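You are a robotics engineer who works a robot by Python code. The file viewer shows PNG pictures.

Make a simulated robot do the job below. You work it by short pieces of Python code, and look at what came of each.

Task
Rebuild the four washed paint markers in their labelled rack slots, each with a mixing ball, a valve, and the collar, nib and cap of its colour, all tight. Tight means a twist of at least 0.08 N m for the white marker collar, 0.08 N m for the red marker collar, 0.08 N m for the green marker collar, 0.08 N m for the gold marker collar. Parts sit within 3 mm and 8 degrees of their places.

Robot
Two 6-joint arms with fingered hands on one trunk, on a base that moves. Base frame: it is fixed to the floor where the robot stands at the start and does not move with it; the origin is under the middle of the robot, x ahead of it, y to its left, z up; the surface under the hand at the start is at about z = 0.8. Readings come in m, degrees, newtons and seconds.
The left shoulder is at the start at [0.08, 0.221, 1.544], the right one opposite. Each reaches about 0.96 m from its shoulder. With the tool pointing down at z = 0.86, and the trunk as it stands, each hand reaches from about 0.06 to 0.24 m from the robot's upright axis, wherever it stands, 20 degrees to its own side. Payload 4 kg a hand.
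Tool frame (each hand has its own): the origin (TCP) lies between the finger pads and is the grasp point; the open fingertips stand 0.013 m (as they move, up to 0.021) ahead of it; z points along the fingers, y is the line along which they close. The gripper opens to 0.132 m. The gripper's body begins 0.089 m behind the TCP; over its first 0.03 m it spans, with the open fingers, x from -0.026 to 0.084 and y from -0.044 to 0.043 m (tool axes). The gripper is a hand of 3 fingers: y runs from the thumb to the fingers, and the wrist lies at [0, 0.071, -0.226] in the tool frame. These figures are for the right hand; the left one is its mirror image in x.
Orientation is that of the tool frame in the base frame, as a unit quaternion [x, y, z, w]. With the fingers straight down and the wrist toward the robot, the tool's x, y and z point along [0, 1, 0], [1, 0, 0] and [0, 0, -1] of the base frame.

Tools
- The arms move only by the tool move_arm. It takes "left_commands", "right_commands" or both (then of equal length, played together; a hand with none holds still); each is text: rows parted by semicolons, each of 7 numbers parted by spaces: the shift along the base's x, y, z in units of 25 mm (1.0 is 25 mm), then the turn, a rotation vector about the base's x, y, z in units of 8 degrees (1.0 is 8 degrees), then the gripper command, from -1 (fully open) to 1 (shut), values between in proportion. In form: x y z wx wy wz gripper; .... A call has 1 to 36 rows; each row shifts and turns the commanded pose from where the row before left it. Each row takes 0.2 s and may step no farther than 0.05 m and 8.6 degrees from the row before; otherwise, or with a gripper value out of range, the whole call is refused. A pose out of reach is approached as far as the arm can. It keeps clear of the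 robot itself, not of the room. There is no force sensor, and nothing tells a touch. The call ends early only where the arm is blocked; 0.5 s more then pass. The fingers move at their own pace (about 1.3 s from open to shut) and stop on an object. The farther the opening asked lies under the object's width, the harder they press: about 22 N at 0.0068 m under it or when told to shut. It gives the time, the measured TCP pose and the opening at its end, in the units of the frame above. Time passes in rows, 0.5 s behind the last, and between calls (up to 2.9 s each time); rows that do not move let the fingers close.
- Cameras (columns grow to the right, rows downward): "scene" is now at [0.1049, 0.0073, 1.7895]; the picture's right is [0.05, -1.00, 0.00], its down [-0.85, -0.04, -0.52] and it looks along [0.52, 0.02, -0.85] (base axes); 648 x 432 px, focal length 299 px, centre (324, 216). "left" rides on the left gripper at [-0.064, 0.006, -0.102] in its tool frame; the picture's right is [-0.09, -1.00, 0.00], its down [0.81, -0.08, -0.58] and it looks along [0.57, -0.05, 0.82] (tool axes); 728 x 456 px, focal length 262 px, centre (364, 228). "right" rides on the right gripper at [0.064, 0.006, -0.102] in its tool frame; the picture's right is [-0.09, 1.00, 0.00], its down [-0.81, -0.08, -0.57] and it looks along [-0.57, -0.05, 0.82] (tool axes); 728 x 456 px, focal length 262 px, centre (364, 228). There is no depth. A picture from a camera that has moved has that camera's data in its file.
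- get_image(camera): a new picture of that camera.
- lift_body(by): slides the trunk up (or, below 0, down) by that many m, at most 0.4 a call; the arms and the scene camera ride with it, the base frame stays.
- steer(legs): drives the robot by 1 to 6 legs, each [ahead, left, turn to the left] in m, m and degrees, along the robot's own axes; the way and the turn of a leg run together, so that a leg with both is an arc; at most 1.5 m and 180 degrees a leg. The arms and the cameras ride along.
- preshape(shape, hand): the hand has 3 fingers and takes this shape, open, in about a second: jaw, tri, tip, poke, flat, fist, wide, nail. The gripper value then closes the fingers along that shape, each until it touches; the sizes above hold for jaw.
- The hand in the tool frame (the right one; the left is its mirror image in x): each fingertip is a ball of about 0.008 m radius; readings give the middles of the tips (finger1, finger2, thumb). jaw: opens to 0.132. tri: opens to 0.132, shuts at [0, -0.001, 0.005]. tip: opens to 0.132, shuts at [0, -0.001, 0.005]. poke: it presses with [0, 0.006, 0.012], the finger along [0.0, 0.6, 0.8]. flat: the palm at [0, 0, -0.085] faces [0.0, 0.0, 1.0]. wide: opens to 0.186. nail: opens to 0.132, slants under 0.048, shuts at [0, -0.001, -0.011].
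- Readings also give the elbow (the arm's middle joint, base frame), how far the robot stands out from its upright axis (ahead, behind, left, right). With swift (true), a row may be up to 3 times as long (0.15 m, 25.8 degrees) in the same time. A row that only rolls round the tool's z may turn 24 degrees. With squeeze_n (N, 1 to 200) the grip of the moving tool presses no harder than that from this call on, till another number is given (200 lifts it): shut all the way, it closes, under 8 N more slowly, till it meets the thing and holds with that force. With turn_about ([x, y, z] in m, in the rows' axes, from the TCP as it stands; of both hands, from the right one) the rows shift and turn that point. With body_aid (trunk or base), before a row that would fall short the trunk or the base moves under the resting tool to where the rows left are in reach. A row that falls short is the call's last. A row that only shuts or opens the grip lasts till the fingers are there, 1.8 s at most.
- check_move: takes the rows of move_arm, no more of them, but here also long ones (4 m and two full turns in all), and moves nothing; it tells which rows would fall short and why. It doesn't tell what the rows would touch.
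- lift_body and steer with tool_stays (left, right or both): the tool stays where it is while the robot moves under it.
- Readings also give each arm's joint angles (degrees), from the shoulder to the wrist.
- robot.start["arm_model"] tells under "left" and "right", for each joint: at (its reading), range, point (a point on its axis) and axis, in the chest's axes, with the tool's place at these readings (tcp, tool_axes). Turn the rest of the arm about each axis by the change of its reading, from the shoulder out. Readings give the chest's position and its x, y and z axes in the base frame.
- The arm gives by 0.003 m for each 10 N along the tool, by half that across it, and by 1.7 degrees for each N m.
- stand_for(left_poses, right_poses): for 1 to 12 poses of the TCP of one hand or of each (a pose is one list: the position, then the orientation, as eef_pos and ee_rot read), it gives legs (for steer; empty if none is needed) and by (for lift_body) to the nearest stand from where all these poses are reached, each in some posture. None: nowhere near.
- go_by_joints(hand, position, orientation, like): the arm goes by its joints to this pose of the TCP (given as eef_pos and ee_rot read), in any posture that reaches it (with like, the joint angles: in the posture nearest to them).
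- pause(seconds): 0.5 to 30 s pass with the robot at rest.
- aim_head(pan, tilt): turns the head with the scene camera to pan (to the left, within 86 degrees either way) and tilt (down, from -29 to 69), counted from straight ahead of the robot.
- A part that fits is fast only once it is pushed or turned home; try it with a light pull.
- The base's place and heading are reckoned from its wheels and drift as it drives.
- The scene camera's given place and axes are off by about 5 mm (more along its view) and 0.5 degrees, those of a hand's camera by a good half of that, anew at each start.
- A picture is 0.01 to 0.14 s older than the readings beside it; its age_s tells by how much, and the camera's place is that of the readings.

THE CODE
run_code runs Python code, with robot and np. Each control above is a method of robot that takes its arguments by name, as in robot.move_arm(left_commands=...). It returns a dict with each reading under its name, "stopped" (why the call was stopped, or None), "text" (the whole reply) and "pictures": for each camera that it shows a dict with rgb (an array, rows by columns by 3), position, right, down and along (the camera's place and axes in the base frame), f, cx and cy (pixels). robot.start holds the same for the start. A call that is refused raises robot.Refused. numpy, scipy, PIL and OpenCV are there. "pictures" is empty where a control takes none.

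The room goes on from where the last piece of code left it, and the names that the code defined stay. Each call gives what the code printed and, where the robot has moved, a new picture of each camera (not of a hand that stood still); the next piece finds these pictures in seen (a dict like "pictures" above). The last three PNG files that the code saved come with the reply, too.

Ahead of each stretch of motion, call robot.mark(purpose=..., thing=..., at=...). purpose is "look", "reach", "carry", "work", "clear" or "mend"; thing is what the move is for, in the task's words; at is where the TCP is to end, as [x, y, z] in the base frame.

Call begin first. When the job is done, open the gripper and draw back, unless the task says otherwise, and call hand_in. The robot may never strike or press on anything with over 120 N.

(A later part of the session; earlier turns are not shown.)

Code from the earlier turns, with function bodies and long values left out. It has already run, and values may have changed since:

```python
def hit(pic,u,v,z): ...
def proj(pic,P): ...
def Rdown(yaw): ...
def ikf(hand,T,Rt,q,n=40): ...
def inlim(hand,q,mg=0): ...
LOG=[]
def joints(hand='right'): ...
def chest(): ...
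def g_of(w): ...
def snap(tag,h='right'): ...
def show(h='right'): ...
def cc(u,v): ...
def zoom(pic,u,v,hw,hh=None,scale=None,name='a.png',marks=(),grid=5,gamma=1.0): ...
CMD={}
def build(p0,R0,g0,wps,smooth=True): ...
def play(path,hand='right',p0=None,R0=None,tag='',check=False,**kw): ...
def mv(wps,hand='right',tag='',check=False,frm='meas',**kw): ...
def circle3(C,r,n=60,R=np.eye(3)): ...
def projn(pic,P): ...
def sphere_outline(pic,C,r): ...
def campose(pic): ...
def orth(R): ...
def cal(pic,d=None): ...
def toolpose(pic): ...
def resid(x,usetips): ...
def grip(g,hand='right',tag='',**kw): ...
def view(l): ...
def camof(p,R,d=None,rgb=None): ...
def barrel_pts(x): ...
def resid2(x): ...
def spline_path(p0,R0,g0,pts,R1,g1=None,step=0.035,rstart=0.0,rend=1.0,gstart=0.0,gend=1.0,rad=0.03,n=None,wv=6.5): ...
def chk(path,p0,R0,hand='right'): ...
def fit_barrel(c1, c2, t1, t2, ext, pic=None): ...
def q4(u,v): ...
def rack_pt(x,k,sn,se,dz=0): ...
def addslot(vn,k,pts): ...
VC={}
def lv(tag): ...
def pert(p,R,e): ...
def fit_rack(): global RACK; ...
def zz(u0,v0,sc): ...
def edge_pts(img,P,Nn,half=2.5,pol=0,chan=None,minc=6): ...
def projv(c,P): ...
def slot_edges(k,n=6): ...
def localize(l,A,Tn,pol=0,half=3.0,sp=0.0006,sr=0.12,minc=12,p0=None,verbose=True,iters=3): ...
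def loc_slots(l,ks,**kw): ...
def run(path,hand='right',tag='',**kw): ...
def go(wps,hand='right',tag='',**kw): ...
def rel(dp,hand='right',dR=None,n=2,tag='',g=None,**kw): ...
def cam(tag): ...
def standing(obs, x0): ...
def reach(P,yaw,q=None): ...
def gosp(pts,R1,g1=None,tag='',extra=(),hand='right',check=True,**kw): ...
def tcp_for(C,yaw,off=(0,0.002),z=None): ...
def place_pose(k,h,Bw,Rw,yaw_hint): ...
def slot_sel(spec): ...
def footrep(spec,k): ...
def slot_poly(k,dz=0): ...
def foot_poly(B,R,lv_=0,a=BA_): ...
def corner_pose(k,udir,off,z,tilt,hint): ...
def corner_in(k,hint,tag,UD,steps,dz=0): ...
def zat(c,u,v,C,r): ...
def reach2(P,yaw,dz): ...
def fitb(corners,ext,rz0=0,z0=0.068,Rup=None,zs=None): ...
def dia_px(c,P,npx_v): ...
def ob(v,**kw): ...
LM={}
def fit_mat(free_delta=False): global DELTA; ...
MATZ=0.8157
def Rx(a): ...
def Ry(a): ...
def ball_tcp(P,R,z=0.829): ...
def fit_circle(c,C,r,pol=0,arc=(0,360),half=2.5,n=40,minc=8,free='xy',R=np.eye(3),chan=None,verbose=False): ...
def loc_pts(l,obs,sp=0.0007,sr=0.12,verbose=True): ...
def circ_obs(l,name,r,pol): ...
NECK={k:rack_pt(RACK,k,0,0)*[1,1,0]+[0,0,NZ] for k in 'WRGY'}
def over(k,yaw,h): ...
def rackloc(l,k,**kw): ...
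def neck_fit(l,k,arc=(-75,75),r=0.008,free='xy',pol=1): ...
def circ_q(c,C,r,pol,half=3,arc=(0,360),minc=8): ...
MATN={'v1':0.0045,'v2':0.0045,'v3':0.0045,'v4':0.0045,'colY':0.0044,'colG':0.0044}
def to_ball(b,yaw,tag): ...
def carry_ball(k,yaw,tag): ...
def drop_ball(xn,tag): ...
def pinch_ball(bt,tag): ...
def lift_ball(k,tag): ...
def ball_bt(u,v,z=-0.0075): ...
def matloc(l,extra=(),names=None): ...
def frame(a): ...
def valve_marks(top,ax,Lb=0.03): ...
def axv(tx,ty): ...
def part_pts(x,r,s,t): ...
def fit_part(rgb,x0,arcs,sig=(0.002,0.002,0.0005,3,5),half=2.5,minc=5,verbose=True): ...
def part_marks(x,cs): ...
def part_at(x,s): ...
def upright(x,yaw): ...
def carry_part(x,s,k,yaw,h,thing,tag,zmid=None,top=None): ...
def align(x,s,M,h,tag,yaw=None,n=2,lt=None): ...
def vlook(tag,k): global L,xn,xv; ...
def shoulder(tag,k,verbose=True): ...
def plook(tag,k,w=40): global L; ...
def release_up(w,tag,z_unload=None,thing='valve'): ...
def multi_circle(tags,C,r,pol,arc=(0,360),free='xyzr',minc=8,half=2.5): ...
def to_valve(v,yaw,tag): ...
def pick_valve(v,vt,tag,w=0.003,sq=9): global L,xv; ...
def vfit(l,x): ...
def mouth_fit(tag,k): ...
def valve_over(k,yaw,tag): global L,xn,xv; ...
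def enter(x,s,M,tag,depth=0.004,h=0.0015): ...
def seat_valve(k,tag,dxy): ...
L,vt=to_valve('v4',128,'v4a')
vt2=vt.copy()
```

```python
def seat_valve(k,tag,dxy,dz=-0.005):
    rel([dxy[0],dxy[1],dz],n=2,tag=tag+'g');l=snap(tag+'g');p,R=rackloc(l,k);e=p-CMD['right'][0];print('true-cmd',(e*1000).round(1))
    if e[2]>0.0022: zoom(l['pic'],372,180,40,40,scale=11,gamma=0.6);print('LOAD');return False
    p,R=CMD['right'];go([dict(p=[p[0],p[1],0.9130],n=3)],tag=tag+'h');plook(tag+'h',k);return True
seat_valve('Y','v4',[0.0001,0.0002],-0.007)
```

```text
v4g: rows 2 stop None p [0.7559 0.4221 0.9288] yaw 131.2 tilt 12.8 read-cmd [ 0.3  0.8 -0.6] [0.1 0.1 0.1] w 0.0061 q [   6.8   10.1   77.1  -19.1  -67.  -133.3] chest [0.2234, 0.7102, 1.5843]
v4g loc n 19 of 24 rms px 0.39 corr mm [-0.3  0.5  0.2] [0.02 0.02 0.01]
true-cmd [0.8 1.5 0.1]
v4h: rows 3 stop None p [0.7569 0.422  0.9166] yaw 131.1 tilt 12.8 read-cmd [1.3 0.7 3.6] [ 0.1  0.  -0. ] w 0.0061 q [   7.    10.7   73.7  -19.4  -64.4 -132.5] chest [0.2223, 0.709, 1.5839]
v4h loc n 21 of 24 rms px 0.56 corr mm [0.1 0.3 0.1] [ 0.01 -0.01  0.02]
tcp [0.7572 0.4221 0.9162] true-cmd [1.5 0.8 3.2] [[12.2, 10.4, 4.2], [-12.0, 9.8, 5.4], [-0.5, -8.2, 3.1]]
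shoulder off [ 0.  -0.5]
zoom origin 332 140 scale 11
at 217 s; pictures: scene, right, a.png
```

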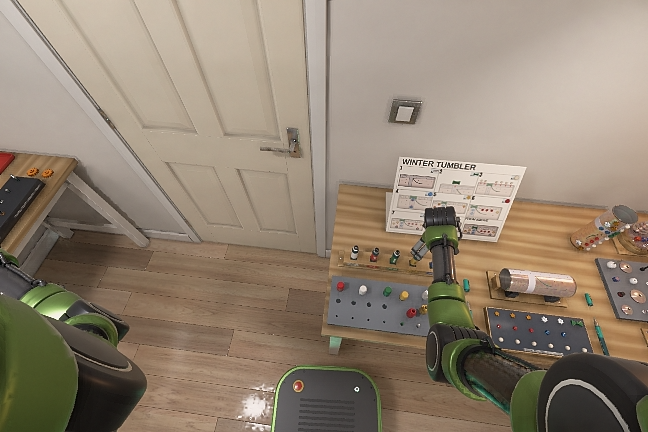

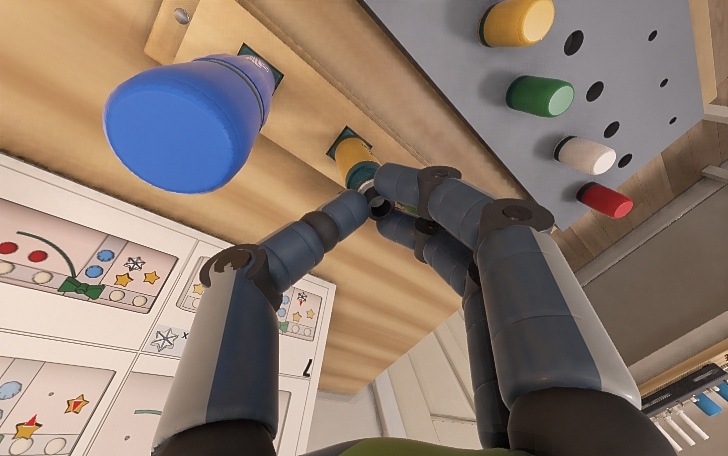

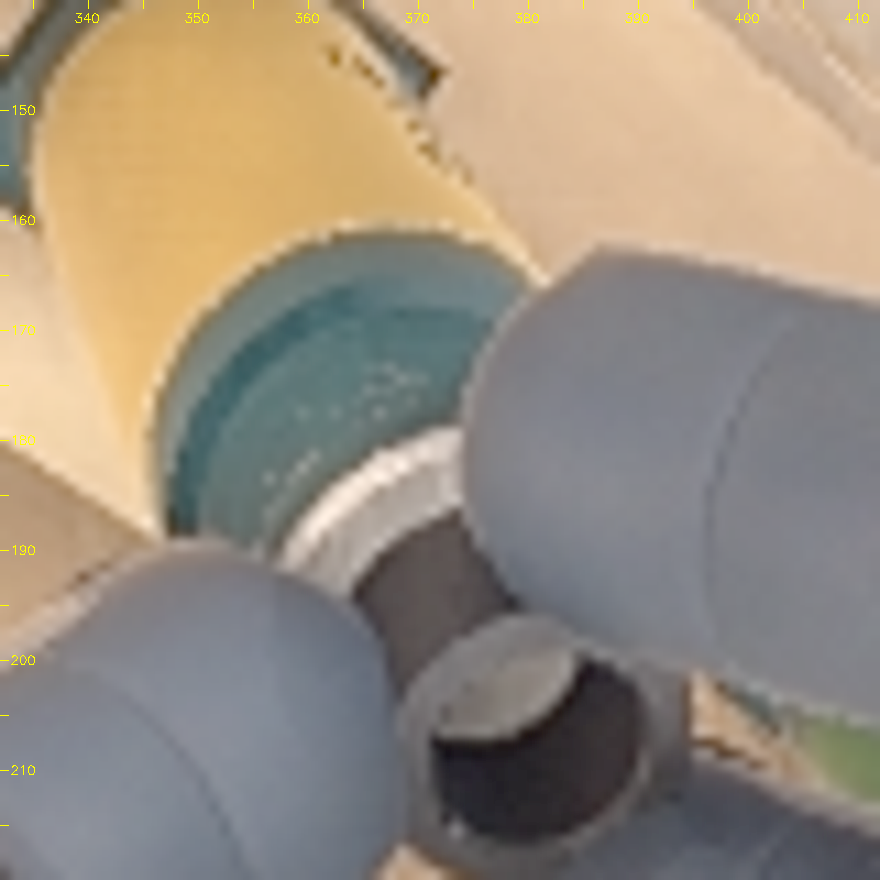

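```python
print(robot.start['arm_model']['right'])
print(CMD['right'][0],show())
```

```text
{'at': [-24.13, 51.46, 0.0, 27.97, 16.98, -115.77, 26.48], 'range': [[-107.0, 107.0], [-66.0, 124.0], [0.0, 0.0], [2.0, 147.0], [-164.0, 164.0], [-115.0, 115.0], [-172.0, 172.0]], 'point': [[0.0756, -0.2244, 0.1035], [0.0759, -0.2241, -0.0001], [0.1564, -0.188, -0.0699], [0.3657, -0.0941, -0.203], [0.4577, -0.0529, -0.2601], [0.6664, 0.0407, -0.302], [0.6217, 0.0409, -0.3558]], 'axis': [[0.0027, 0.0021, -1.0], [0.4088, -0.9126, -0.0009], [0.0, 0.0, 0.0], [0.4088, -0.9126, -0.0009], [0.8976, 0.4023, -0.1801], [0.3429, -0.8941, -0.2881], [-0.6397, 0.0024, -0.7686]], 'slides': [False, False, False, False, False, False, False], 'tcp': [0.5966, 0.0414, -0.5279], 'tool_axes': [[-0.0002, 1.0, 0.0032], [1.0, 0.0001, 0.004], [0.004, 0.0032, -1.0]]}
t 217.1 stop None p [0.7569 0.422  0.9166] yaw 131.1 tilt 12.78 w 0.0061 q [   7.    10.7   73.7  -19.4  -64.4 -132.5] chest [0.2223, 0.709, 1.5839]
[0.75562861 0.42130495 0.913     ] None
at 217 s; pictures: none, as the robot has not moved
```

```python
for t in ('v3d','v4d','v4c'):
    l=[l for l in LOG if l['tag']==t][-1];matloc(l)
ims=[]
C=np.array([0.581,0.48,0.858])
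for t in ('v4a','v4d'):
    c_=cam(t);u=proj(c_,C-[0,0,0.015]);print(u)
    zoom(c_,u[0],max(u[1],55),75,55,scale=7,gamma=0.8,name={'v4a':'a.png','v4d':'b.png'}[t])
c_=cam('v3d');zoom(c_,60,160,60,55,scale=8,gamma=0.8,name='c.png')
```

```text
['h1', 'h2', 'h3', 'h4']
v3d loc 4 rms px 0.17 corr [-0.6  0.7  0. ] [ 0.08  0.01 -0.03] true-cmd [-150.7  158.9  -50. ]
['h2', 'h3', 'h4']
v4d loc 3 rms px 0.12 corr [-1.6 -0.4 -0.9] [-0.04  0.   -0.  ] true-cmd [-153.3  106.9  -49.2]
['h1', 'h3', 'h4']
v4c loc 3 rms px 0.12 corr [-0.8 -0.1 -0.4] [-0.01 -0.    0.02] true-cmd [-153.   106.6  -72.2]
[289.15527845 109.1001161 ]
zoom origin 214 54 scale 7
[292.16127207  98.04781546]
zoom origin 217 43 scale 7
zoom origin 0 105 scale 8
at 217 s; pictures: a.png, b.png, c.png
```

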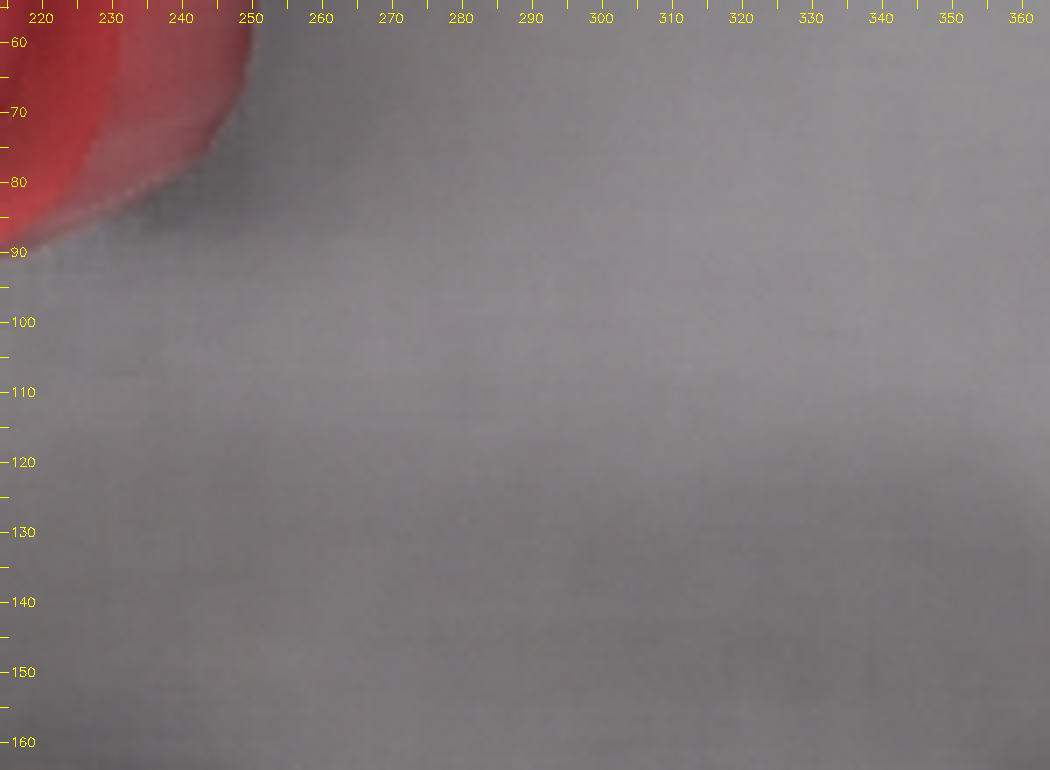

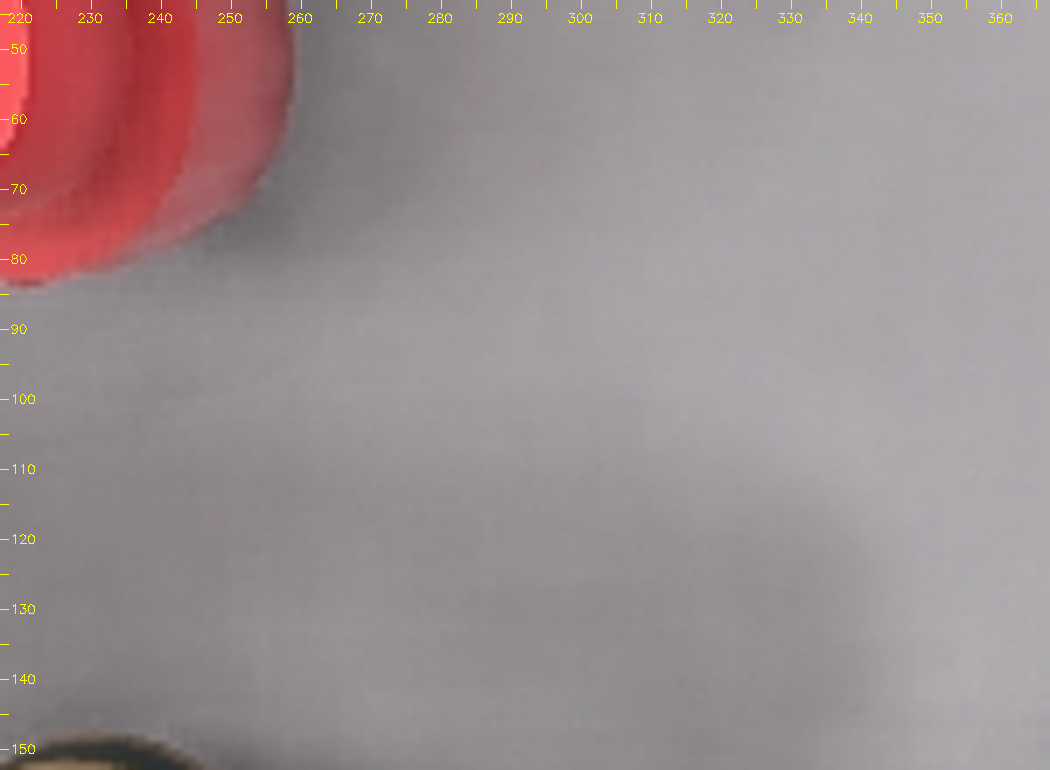

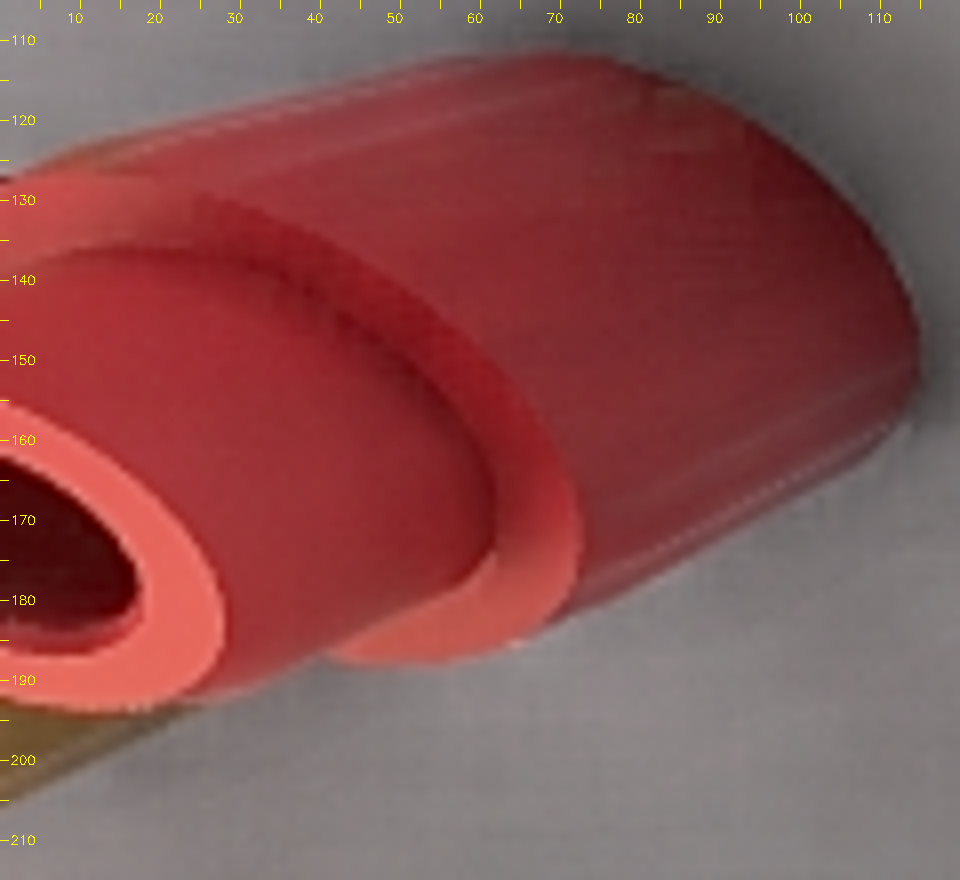

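```python
print(hit(cam('v4a'),158,40,0.858),hit(cam('v4d'),192,39,0.858))
C=hit(cam('v4d'),192,39,0.858)
xh=multi_circle(['v4a','v4c','v4d'],C,0.0052,1,half=4)
xt=multi_circle(['v4a','v4c','v4d'],xh[:3],0.0085,-1,half=3,free='r')
for t,nm in (('v4a','a.png'),('v4d','b.png')):
    c_=cam(t);u=proj(c_,xh[:3]-[0,0,0.015])
    ms=[projv(c_,circle3([xh[0],xh[1],z],r)) for z,r in ((xh[2],xh[3]),(xh[2],xt[3]),(0.846,0.0095),(0.844,0.013),(MATZ,0.013))]
    zoom(c_,u[0],55,75,55,scale=7,gamma=0.8,name=nm,marks=ms)
c_=cam('v3d');ms=[projv(c_,circle3([xh[0],xh[1],z],r)) for z,r in ((xh[2],xh[3]),(xh[2],xt[3]),(0.846,0.0095),(0.844,0.013),(MATZ,0.013))]
zoom(c_,60,160,60,55,scale=8,gamma=0.8,name='c.png',marks=ms)
cp,cR=chest()
def yr(P,y0=120):
    q,ok=ikf('right',cR.T@(np.array(P)-cp),cR.T@Rdown(y0),joints());out=[]
    for sg in(-1,1):
        qq=q.copy();y=y0;m6=0
        while abs(y-y0)<400:
            q2,ok=ikf('right',cR.T@(np.array(P)-cp),cR.T@Rdown(y+3*sg),qq,n=12)
            if not(ok and inlim('right',q2,1)) or q2[2]<8: break
            qq=q2;y+=3*sg;m6=max(m6,abs(q2[4]))
        out.append((y,qq.round(0).tolist(),round(m6)))
    return out
for k in 'WRGY':
    for z in (0.905,0.915,0.93): print(k,z,yr([*NECK[k][:2],z]))
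```

```text
[0.57953823 0.44827155 0.858     ] [0.57897096 0.44759267 0.858     ]
multi [0.5801 0.4472 0.8565 0.0052] [np.int64(32), np.int64(46), np.int64(48)] rms 0.85
multi [0.5801 0.4472 0.8565 0.0083] [np.int64(16), np.int64(31), np.int64(44)] rms 0.85
zoom origin 106 0 scale 7
zoom origin 132 0 scale 7
zoom origin 0 105 scale 8
W 0.905 [(39, [-20.0, 43.0, 16.0, -12.0, -98.0, -16.0], 100), (192, [-19.0, 8.0, 73.0, -6.0, -42.0, -170.0], 76)]
W 0.915 [(-156, [-17.0, 8.0, 76.0, 7.0, -44.0, 169.0], 104), (192, [-19.0, 8.0, 76.0, -6.0, -44.0, -171.0], 78)]
W 0.93 [(-156, [-17.0, 7.0, 79.0, 7.0, -47.0, 170.0], 110), (192, [-19.0, 7.0, 79.0, -6.0, -46.0, -171.0], 80)]
R 0.905 [(-165, [-9.0, 5.0, 78.0, 6.0, -43.0, 171.0], 108), (183, [-11.0, 5.0, 78.0, -8.0, -43.0, -168.0], 73)]
R 0.915 [(-162, [-8.0, 4.0, 80.0, 9.0, -45.0, 166.0], 111), (183, [-11.0, 4.0, 80.0, -7.0, -45.0, -169.0], 74)]
R 0.93 [(33, [-13.0, 29.0, 47.0, -14.0, -114.0, -22.0], 114), (183, [-11.0, 4.0, 83.0, -7.0, -47.0, -169.0], 76)]
G 0.905 [(-171, [0.0, 3.0, 80.0, 8.0, -43.0, 167.0], 111), (174, [-3.0, 3.0, 80.0, -8.0, -43.0, -168.0], 68)]
G 0.915 [(-171, [0.0, 2.0, 82.0, 8.0, -45.0, 167.0], 114), (174, [-3.0, 2.0, 82.0, -8.0, -45.0, -168.0], 70)]
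G 0.93 [(33, [-5.0, 25.0, 53.0, -19.0, -114.0, -30.0], 114), (174, [-3.0, 2.0, 85.0, -7.0, -48.0, -168.0], 72)]
Y 0.905 [(-180, [9.0, 2.0, 80.0, 8.0, -43.0, 167.0], 111), (165, [6.0, 2.0, 80.0, -8.0, -43.0, -167.0], 63)]
Y 0.915 [(-180, [9.0, 2.0, 82.0, 8.0, -45.0, 168.0], 114), (165, [6.0, 2.0, 82.0, -8.0, -45.0, -167.0], 64)]
Y 0.93 [(27, [3.0, 25.0, 54.0, -21.0, -113.0, -32.0], 113), (165, [6.0, 2.0, 85.0, -8.0, -48.0, -168.0], 67)]
at 217 s; pictures: a.png, b.png, c.png
```

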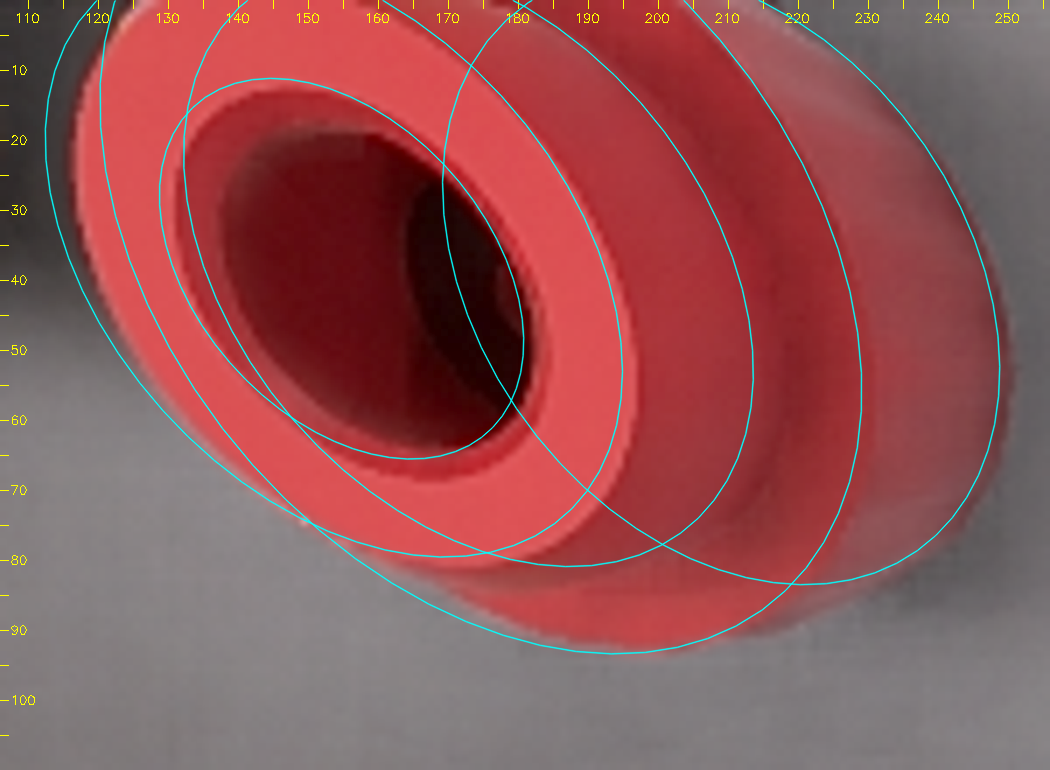

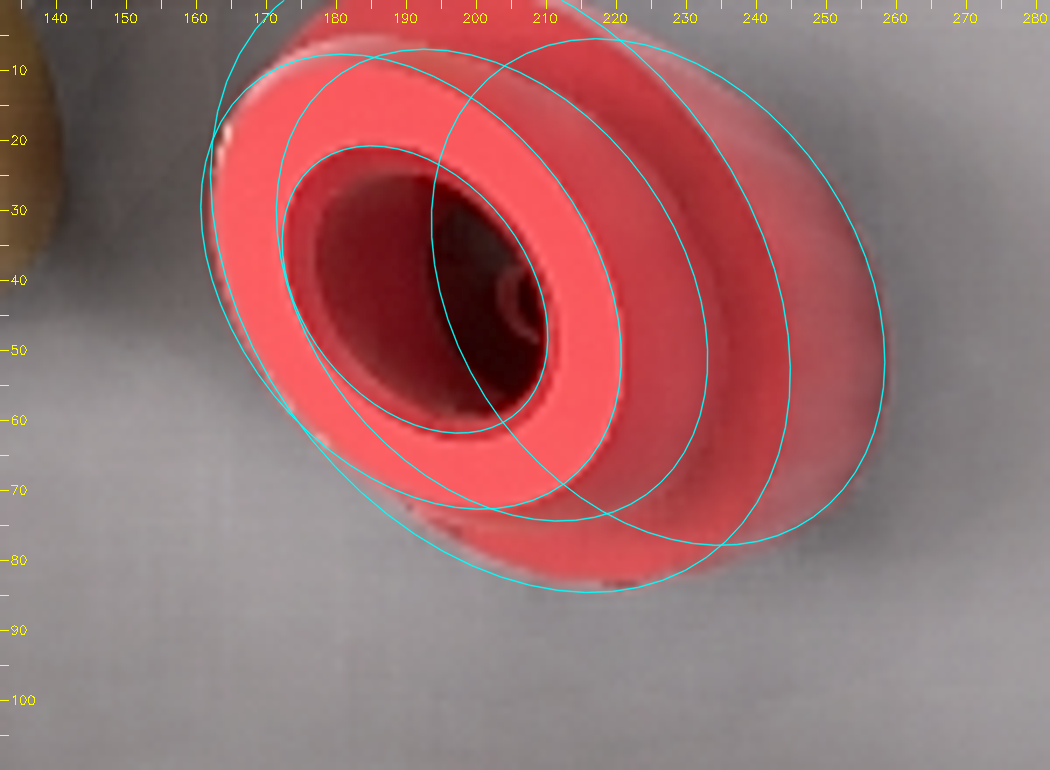

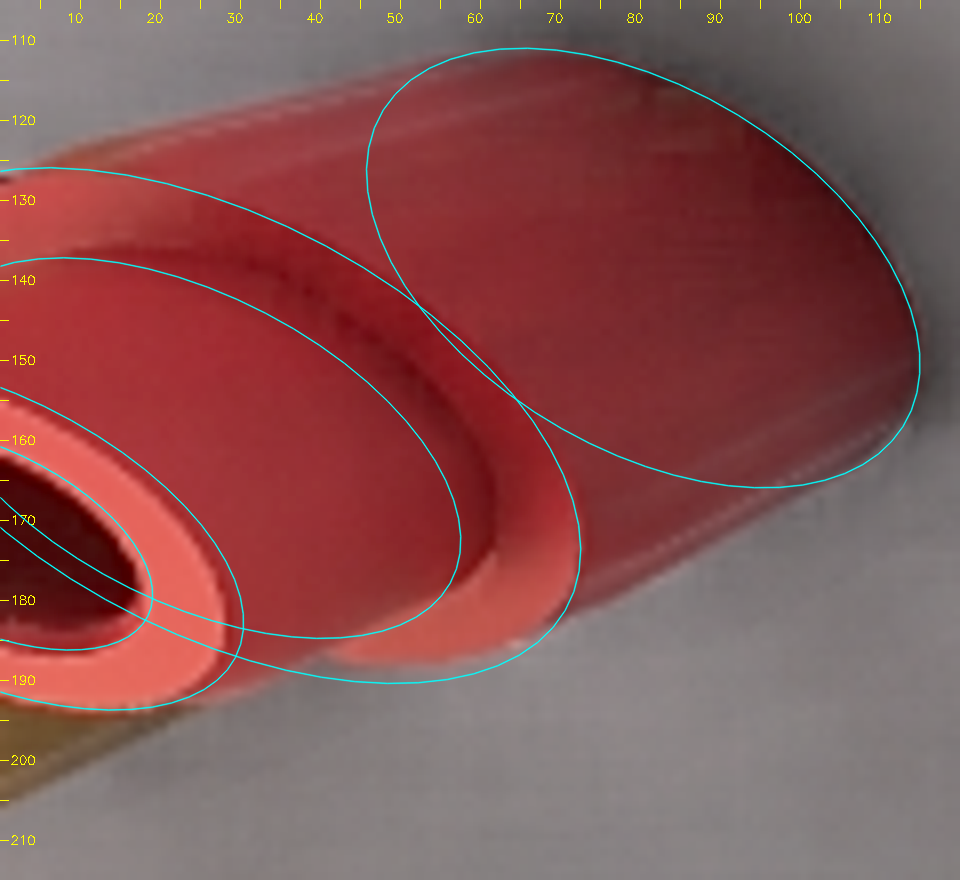

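```python
LM['colR']=np.array([0.5802,0.4474,0.8572])
print(hit(cam('v3d'),121,56,MATZ),hit(cam('v3a'),91,58,MATZ),hit(cam('v4d'),328,14,MATZ))
print('colW base',hit(cam('v4d'),58,103,MATZ),'colY',hit(cam('v4d'),112,15,MATZ))
for k in LM: print(k,LM[k].round(4))
sc=robot.get_image(camera='scene')['pictures']['scene']
zoom(sc,400,300,75,45,scale=8)
```

```text
[0.54647021 0.48049824 0.8157    ] [0.54695534 0.48063048 0.8157    ] [0.54669125 0.47948356 0.8157    ]
colW base [0.64050826 0.3930075  0.8157    ] colY [0.59414901 0.40757372 0.8157    ]
b1 [0.5628 0.6908 0.8213]
b2 [0.5589 0.6386 0.8214]
b3 [0.555  0.5868 0.8212]
b4 [0.551  0.5351 0.8214]
capG [0.6464 0.5224 0.8558]
capR [0.6562 0.6815 0.8559]
capW [0.6468 0.605  0.8561]
capY [0.6343 0.4682 0.8568]
colG [0.6013 0.329  0.8578]
colY [0.5927 0.4051 0.8579]
mFL [0.5377 0.7216 0.8157]
nW [0.5422 0.4266 0.8341]
nY [0.538  0.375  0.8336]
v1 [0.6125 0.6867 0.8399]
v2 [0.6087 0.6347 0.8402]
v3 [0.6047 0.5829 0.84  ]
v4 [0.6008 0.5311 0.8399]
h1 [0.5628 0.6905 0.8157]
h2 [0.5589 0.6384 0.8157]
h3 [0.555  0.5864 0.8157]
h4 [0.551  0.5348 0.8157]
colR [0.5802 0.4474 0.8572]
zoom origin 325 255 scale 8
at 218 s; pictures: a.png
```

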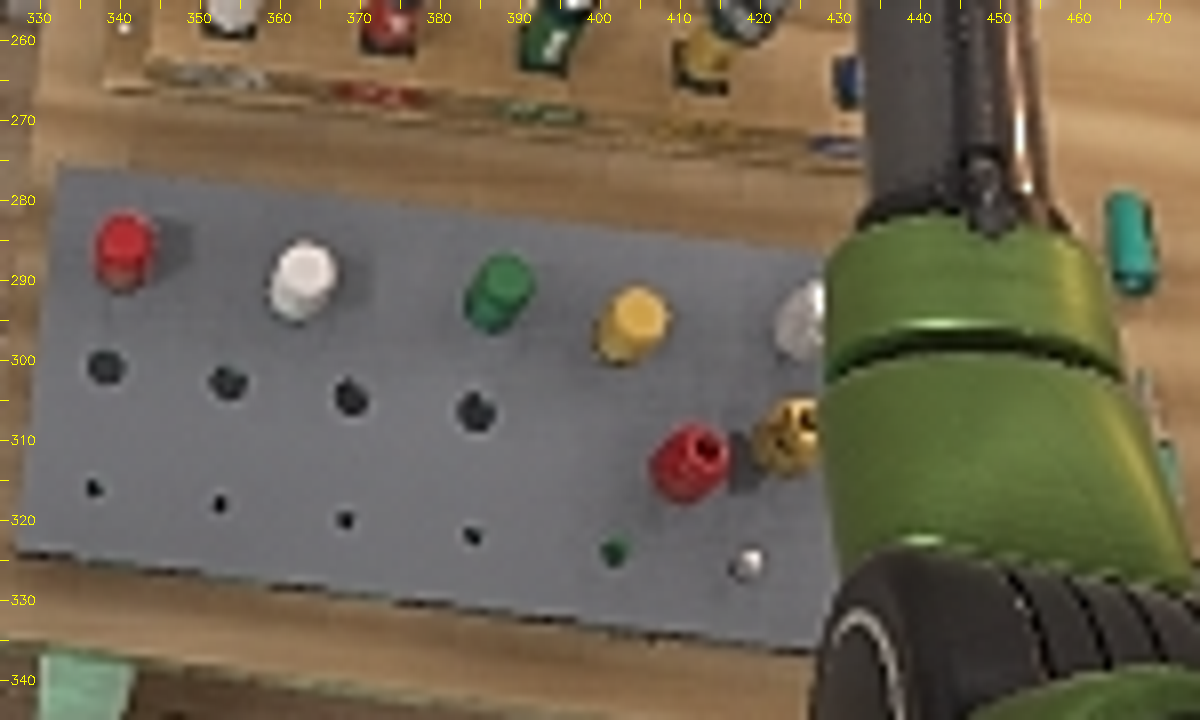

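```python
LM['nG']=np.array([0.5464,0.4795,0.834]);LM['colW']=np.array([0.640,0.392,0.8575])
for i in '1234': LM['w'+i]=np.array([*LM['v'+i][:2],MATZ]);MATN['w'+i]=0.0078
for i in '1234':
    for t in ('v4e','v3d','v4d'):
        c_=cam(t);u=proj(c_,LM['w'+i])
        if 10<u[0]<715 and 10<u[1]<445:
            x,q=circ_q(c_,LM['w'+i],0.0078,1,minc=5)
            if q>0.6: print(i,t,((x[:2]-LM['w'+i][:2])*1000).round(1),q)
CH=0.0418
def to_collar(n,yaw,tag,hg=0.0245,w=0.032,tilt=-2.5,zmid=0.95):
    p,R=CMD['right'];Rv=Rdown(yaw)@Rx(tilt);P=np.array([*LM[n][:2],MATZ+hg-0.0045]);T=P-Rv@np.array([0,0.002,0.0045]);T[2]-=0.0006
    robot.mark(purpose='reach',thing={'R':'red','G':'green','W':'white','Y':'gold'}[n[-1]]+' marker collar',at=T.round(3).tolist())
    mid=(p+T)/2;mid[2]=zmid
    gosp([p+[0,0,0.035],mid,T+[0.001,0,0.06],T],Rv,g_of(w),tag=tag,step=0.021,rstart=0.15,rend=0.7,gstart=0.2,gend=0.6,rad=0.025)
    l=snap(tag);p,R=matloc(l,names={k:v for k,v in MATN.items() if k!=n});c_=cam(tag);x=fit_circle(c_,LM[n],0.0044,pol=1,half=4,verbose=True);vt=R.T@(x[:3]-p);print('top in tool',(vt*1000).round(1),(l['tips']*1000).round(1).tolist())
    zoom(c_,372,205,60,55,scale=8,gamma=0.7,marks=[projv(c_,circle3([x[0],x[1],z],r)) for z,r in ((x[2],0.0044),(x[2],0.0083),(MATZ+0.027,0.0128),(MATZ,0.0128))]);return l,vt
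release_up(0.022,'v4i',0.9158)
L,vt=to_collar('colR',160,'cRa')
```

```text
1 v4e [-0.4  2. ] 1.0
1 v3d [ 0.2 -0.1] 1.0
2 v4e [-0.5  1.8] 1.0
3 v4e [-0.4  1.3] 1.0
3 v3d [ 0.2 -0.1] 0.7
4 v4e [-0.3  1. ] 1.0
4 v4d [ 0.3 -0. ] 0.7
v4i: rows 2 stop None p [0.7572 0.4208 0.9164] yaw 131.2 tilt 12.8 read-cmd [ 1.6 -0.5  0.6] [0.1 0.1 0.1] w 0.0226 q [   7.    10.7   74.   -19.4  -64.6 -132.5] chest [0.2233, 0.7081, 1.5839]
cRa: rows 13 stop None p [0.5814 0.4458 0.8402] yaw 159.6 tilt 2.6 read-cmd [-0.9 -0.8  0.7] [ 0.1  0.1 -0.4] w 0.0309 q [   5.3  -19.1   89.9  -15.6  -35.3 -155.1] chest [0.2226, 0.7101, 1.5845]
['colY', 'h2', 'h3', 'h4', 'w2', 'w3', 'w4']
cRa loc 7 rms px 0.11 corr [-0.5  0.1 -1. ] [-0.13  0.02  0.11] true-cmd [-0.8  0.5  0.1]
circle [0.5798 0.448  0.8572 0.0044] n 35 rms 0.45
top in tool [ -0.3   2.6 -17.5] [[11.3, 24.1, 5.4], [-12.3, 23.8, 5.1], [-0.4, -25.3, 4.4]]
zoom origin 312 150 scale 8
at 223 s; pictures: scene, right, a.png
```

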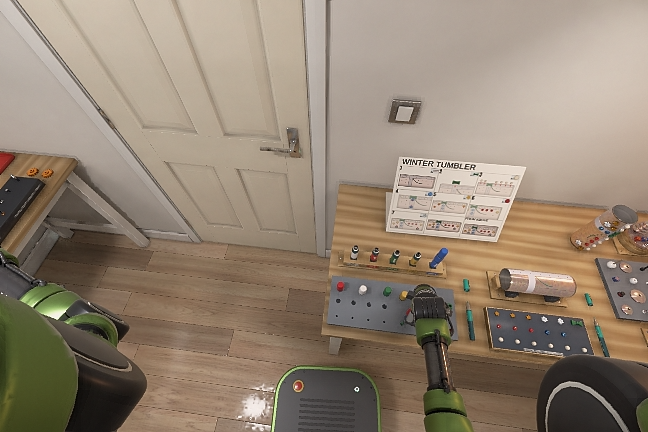

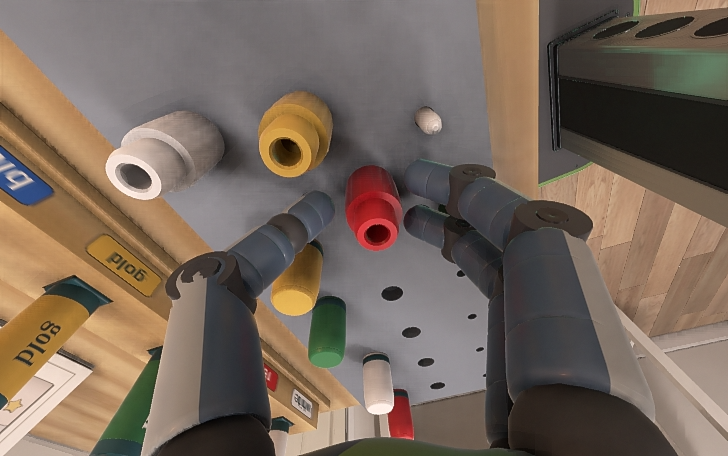

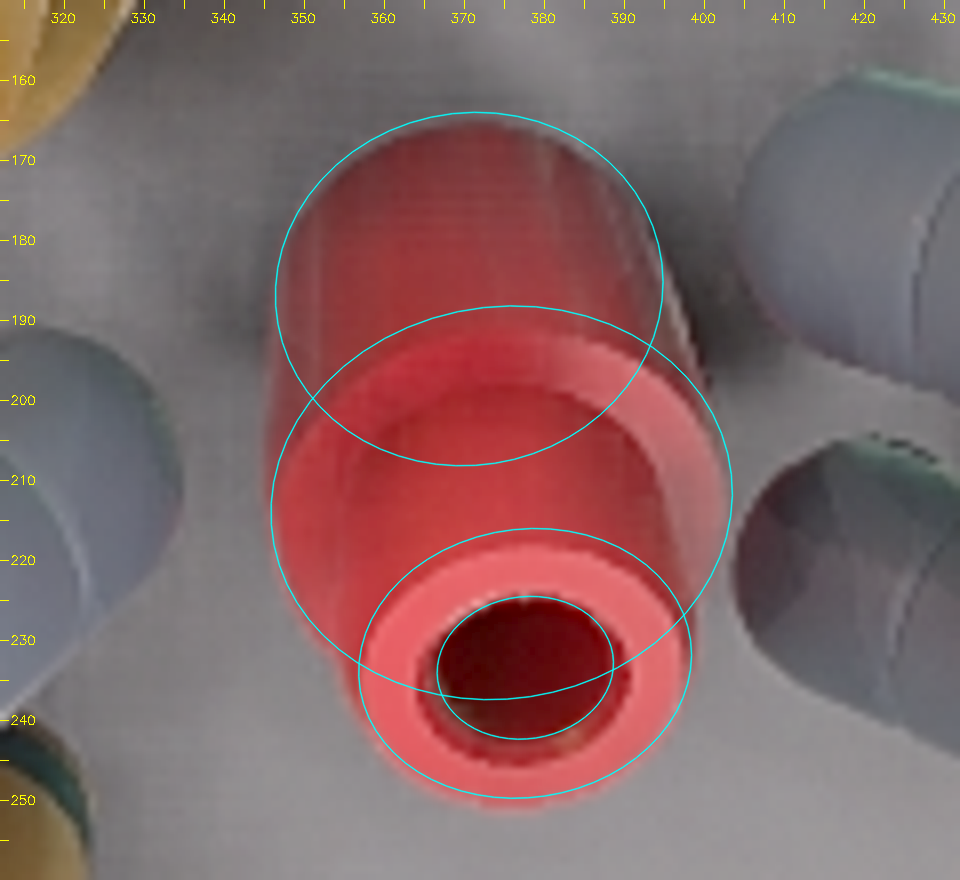

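```python
c_=cam('cRa');p,R=VC['cRa']
x1=fit_circle(c_,[0.5802,0.4478,0.8577],0.0053,pol=1,free='xyr',half=2.5,verbose=True)
x2=fit_circle(c_,x1[:3],0.0082,pol=-1,free='r',half=2.5,verbose=True,arc=(190,310))
x3=fit_circle(c_,[x1[0],x1[1],MATZ],0.0128,pol=0,free='r',half=2.5,verbose=True,arc=(170,330))
x3b=fit_circle(c_,[x1[0],x1[1],MATZ],0.0128,pol=0,free='xyr',half=2.5,verbose=True,arc=(170,330))
x4=fit_circle(c_,[x1[0],x1[1],MATZ+0.028],0.0125,pol=0,free='zr',half=3,verbose=True,arc=(170,330),minc=5)
print('top in tool',(R.T@(x1[:3]-p)*1000).round(1))
xw=fit_circle(c_,hit(c_,134,175,0.8577),0.0053,pol=1,free='xy',half=3,verbose=True);xy_=fit_circle(c_,hit(c_,286,152,0.8577),0.0053,pol=1,free='xy',half=3,verbose=True)
print(hit(c_,431,122,0.834))
zoom(c_,372,205,60,55,scale=8,gamma=0.7,marks=[projv(c_,circle3(x[:3],x[3])) for x in (x1,x2,x3,x4)])
zoom(c_,220,145,125,62,scale=5,gamma=0.8,name='b.png',marks=[projv(c_,circle3(x[:3],x[3])) for x in (xw,xy_)]+[projv(c_,circle3([x[0],x[1],MATZ],0.0128)) for x in (xw,xy_)])
```

```text
circle [0.5802 0.4485 0.8577 0.0053] n 40 rms 0.22
circle [0.5802 0.4485 0.8577 0.0081] n 40 rms 0.13
circle [0.5802 0.4485 0.8157 0.0126] n 40 rms 0.43
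circle [0.58   0.4485 0.8157 0.0126] n 39 rms 0.31
circle [0.5802 0.4485 0.8436 0.0125] n 39 rms 0.31
top in tool [ -0.8   2.5 -18. ]
circle [0.6421 0.39   0.8577 0.0053] n 37 rms 0.53
circle [0.5933 0.4052 0.8577 0.0053] n 37 rms 0.61
[0.54412698 0.42437072 0.834     ]
zoom origin 312 150 scale 8
zoom origin 95 83 scale 5
at 223 s; pictures: a.png, b.png
```

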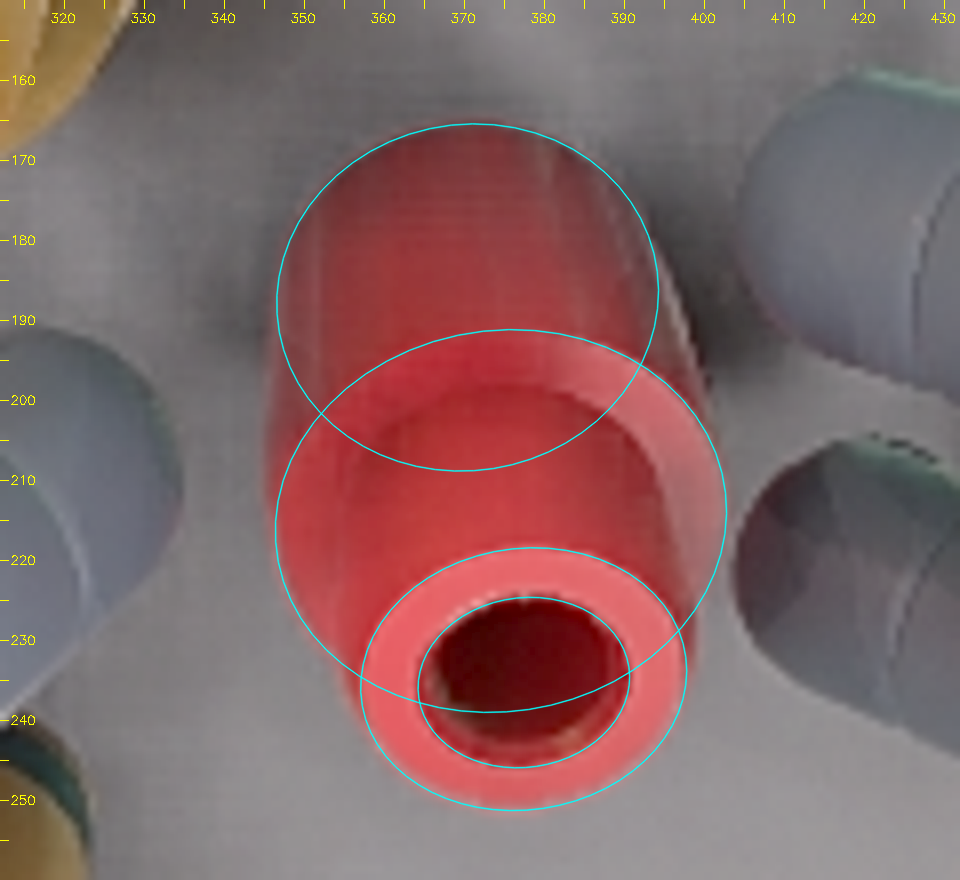

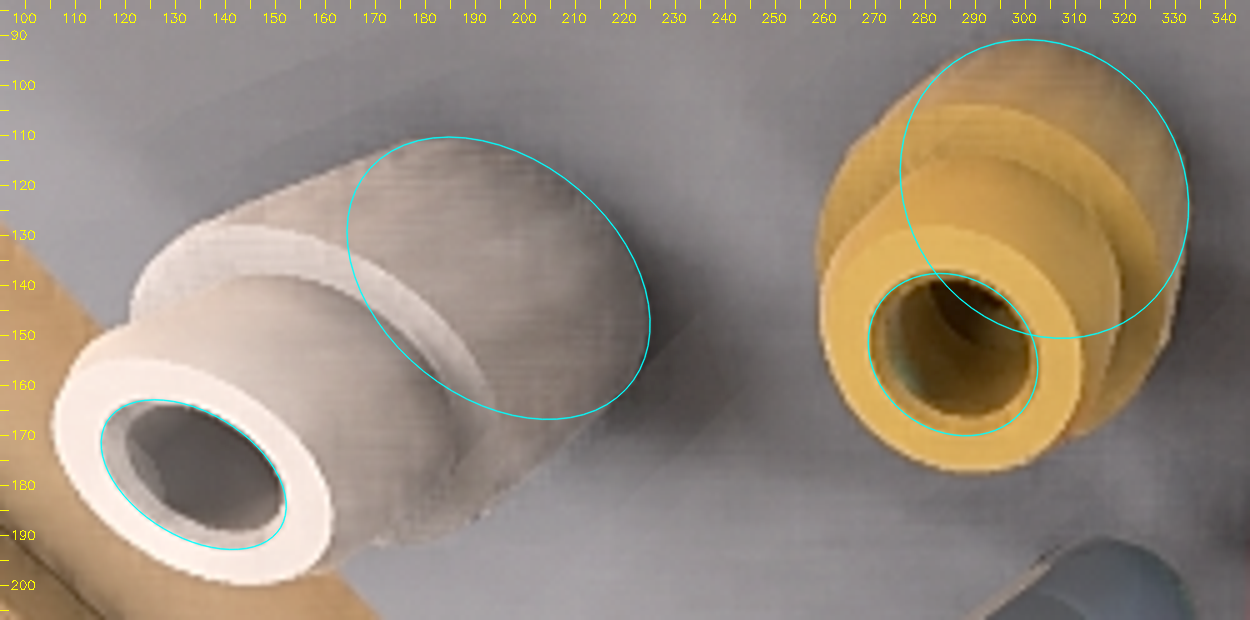

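```python
LM['colW']=xw[:3].copy();LM['colY']=xy_[:3].copy();MATN['colY']=0.0053;MATN['colG']=0.0053;MATN['colW']=0.0053
CH=0.042
CARC=[(0.0053,0,0,352,1),(0.0081,0,-60,60,-1),(0.0081,0,120,240,0),(0.0125,0.0141,-50,10,0),(0.0126,CH,-70,10,0)]
CCIR=[(0.0053,0),(0.0081,0),(0.0125,0.0141),(0.0126,CH)]
def cfit(l,x,z0,arcs=None,sz=0.0003):
    x=x.copy();x[0]+=(x[2]-z0)*0.75;x[2]=z0
    return fit_part(l['pic']['rgb'],x,arcs or CARC,sig=(0.002,0.002,sz,3,3),half=3)
def pick_collar(n,vt,tag,w=0.015,sq=12):
    global L,xc,ZC
    p,R=CMD['right'];d=R@np.array([vt[0],vt[1]-0.0029,0]);d[2]=0;print('adj',(d*1000).round(1));ZC=vt[2]
    go([dict(p=p+d,g=g_of(0.027),n=1),dict(g=g_of(w),n=1,gnow=True),dict(n=1)],tag=tag+'c',squeeze_n=sq)
    l=snap(tag+'c');print((l['tips']*1000).round(1).tolist());x=cfit(l,np.array([0,0.003,ZC,0,-2.5]),ZC)
    MATN.pop(n,None)
    robot.mark(purpose='carry',thing={'R':'red','G':'green','W':'white','Y':'gold'}[n[-1]]+' marker collar',at=(CMD['right'][0]+[0,0,0.02]).round(3).tolist())
    rel([0,0,0.02],n=2,tag=tag+'d');L=snap(tag+'d');print((L['tips']*1000).round(1).tolist());xc=cfit(L,x,ZC)
    zoom(L['pic'],372,205,55,50,scale=9,gamma=0.7,marks=part_marks(xc,CCIR))
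pick_collar('colR',np.array([-0.0008,0.0025,-0.018]),'cR')
```

```text
adj [0.6 0.6 0. ]
cRc: rows 3 stop None p [0.5824 0.4473 0.8402] yaw 159.6 tilt 2.6 read-cmd [-0.5  0.   0.7] [ 0.1  0.1 -0.4] w 0.0186 q [   5.1  -18.9   89.8  -15.9  -35.3 -154.7] chest [0.2227, 0.7101, 1.5845]
[[11.8, 16.3, 5.1], [-11.8, 17.1, 4.9], [0.2, -15.6, 3.4]]
part top [ -0.1   4.3 -18.4] tilt [-0.  -4.5] n [45, 16, 16, 7, 11] rms 0.24
cRd: rows 2 stop None p [0.5824 0.4475 0.8613] yaw 159.8 tilt 2.5 read-cmd [-0.5  0.2  1.8] [ 0.  -0.  -0.2] w 0.0186 q [   5.1  -20.1   94.4  -14.6  -38.7 -156.3] chest [0.2225, 0.7101, 1.5845]
[[11.8, 16.3, 5.1], [-11.8, 17.1, 4.9], [0.2, -15.6, 3.4]]
part top [ -0.2   4.3 -18.2] tilt [-0.1 -4.6] n [45, 16, 16, 6, 11] rms 0.22
zoom origin 317 155 scale 9
at 225 s; pictures: scene, right, a.png
```

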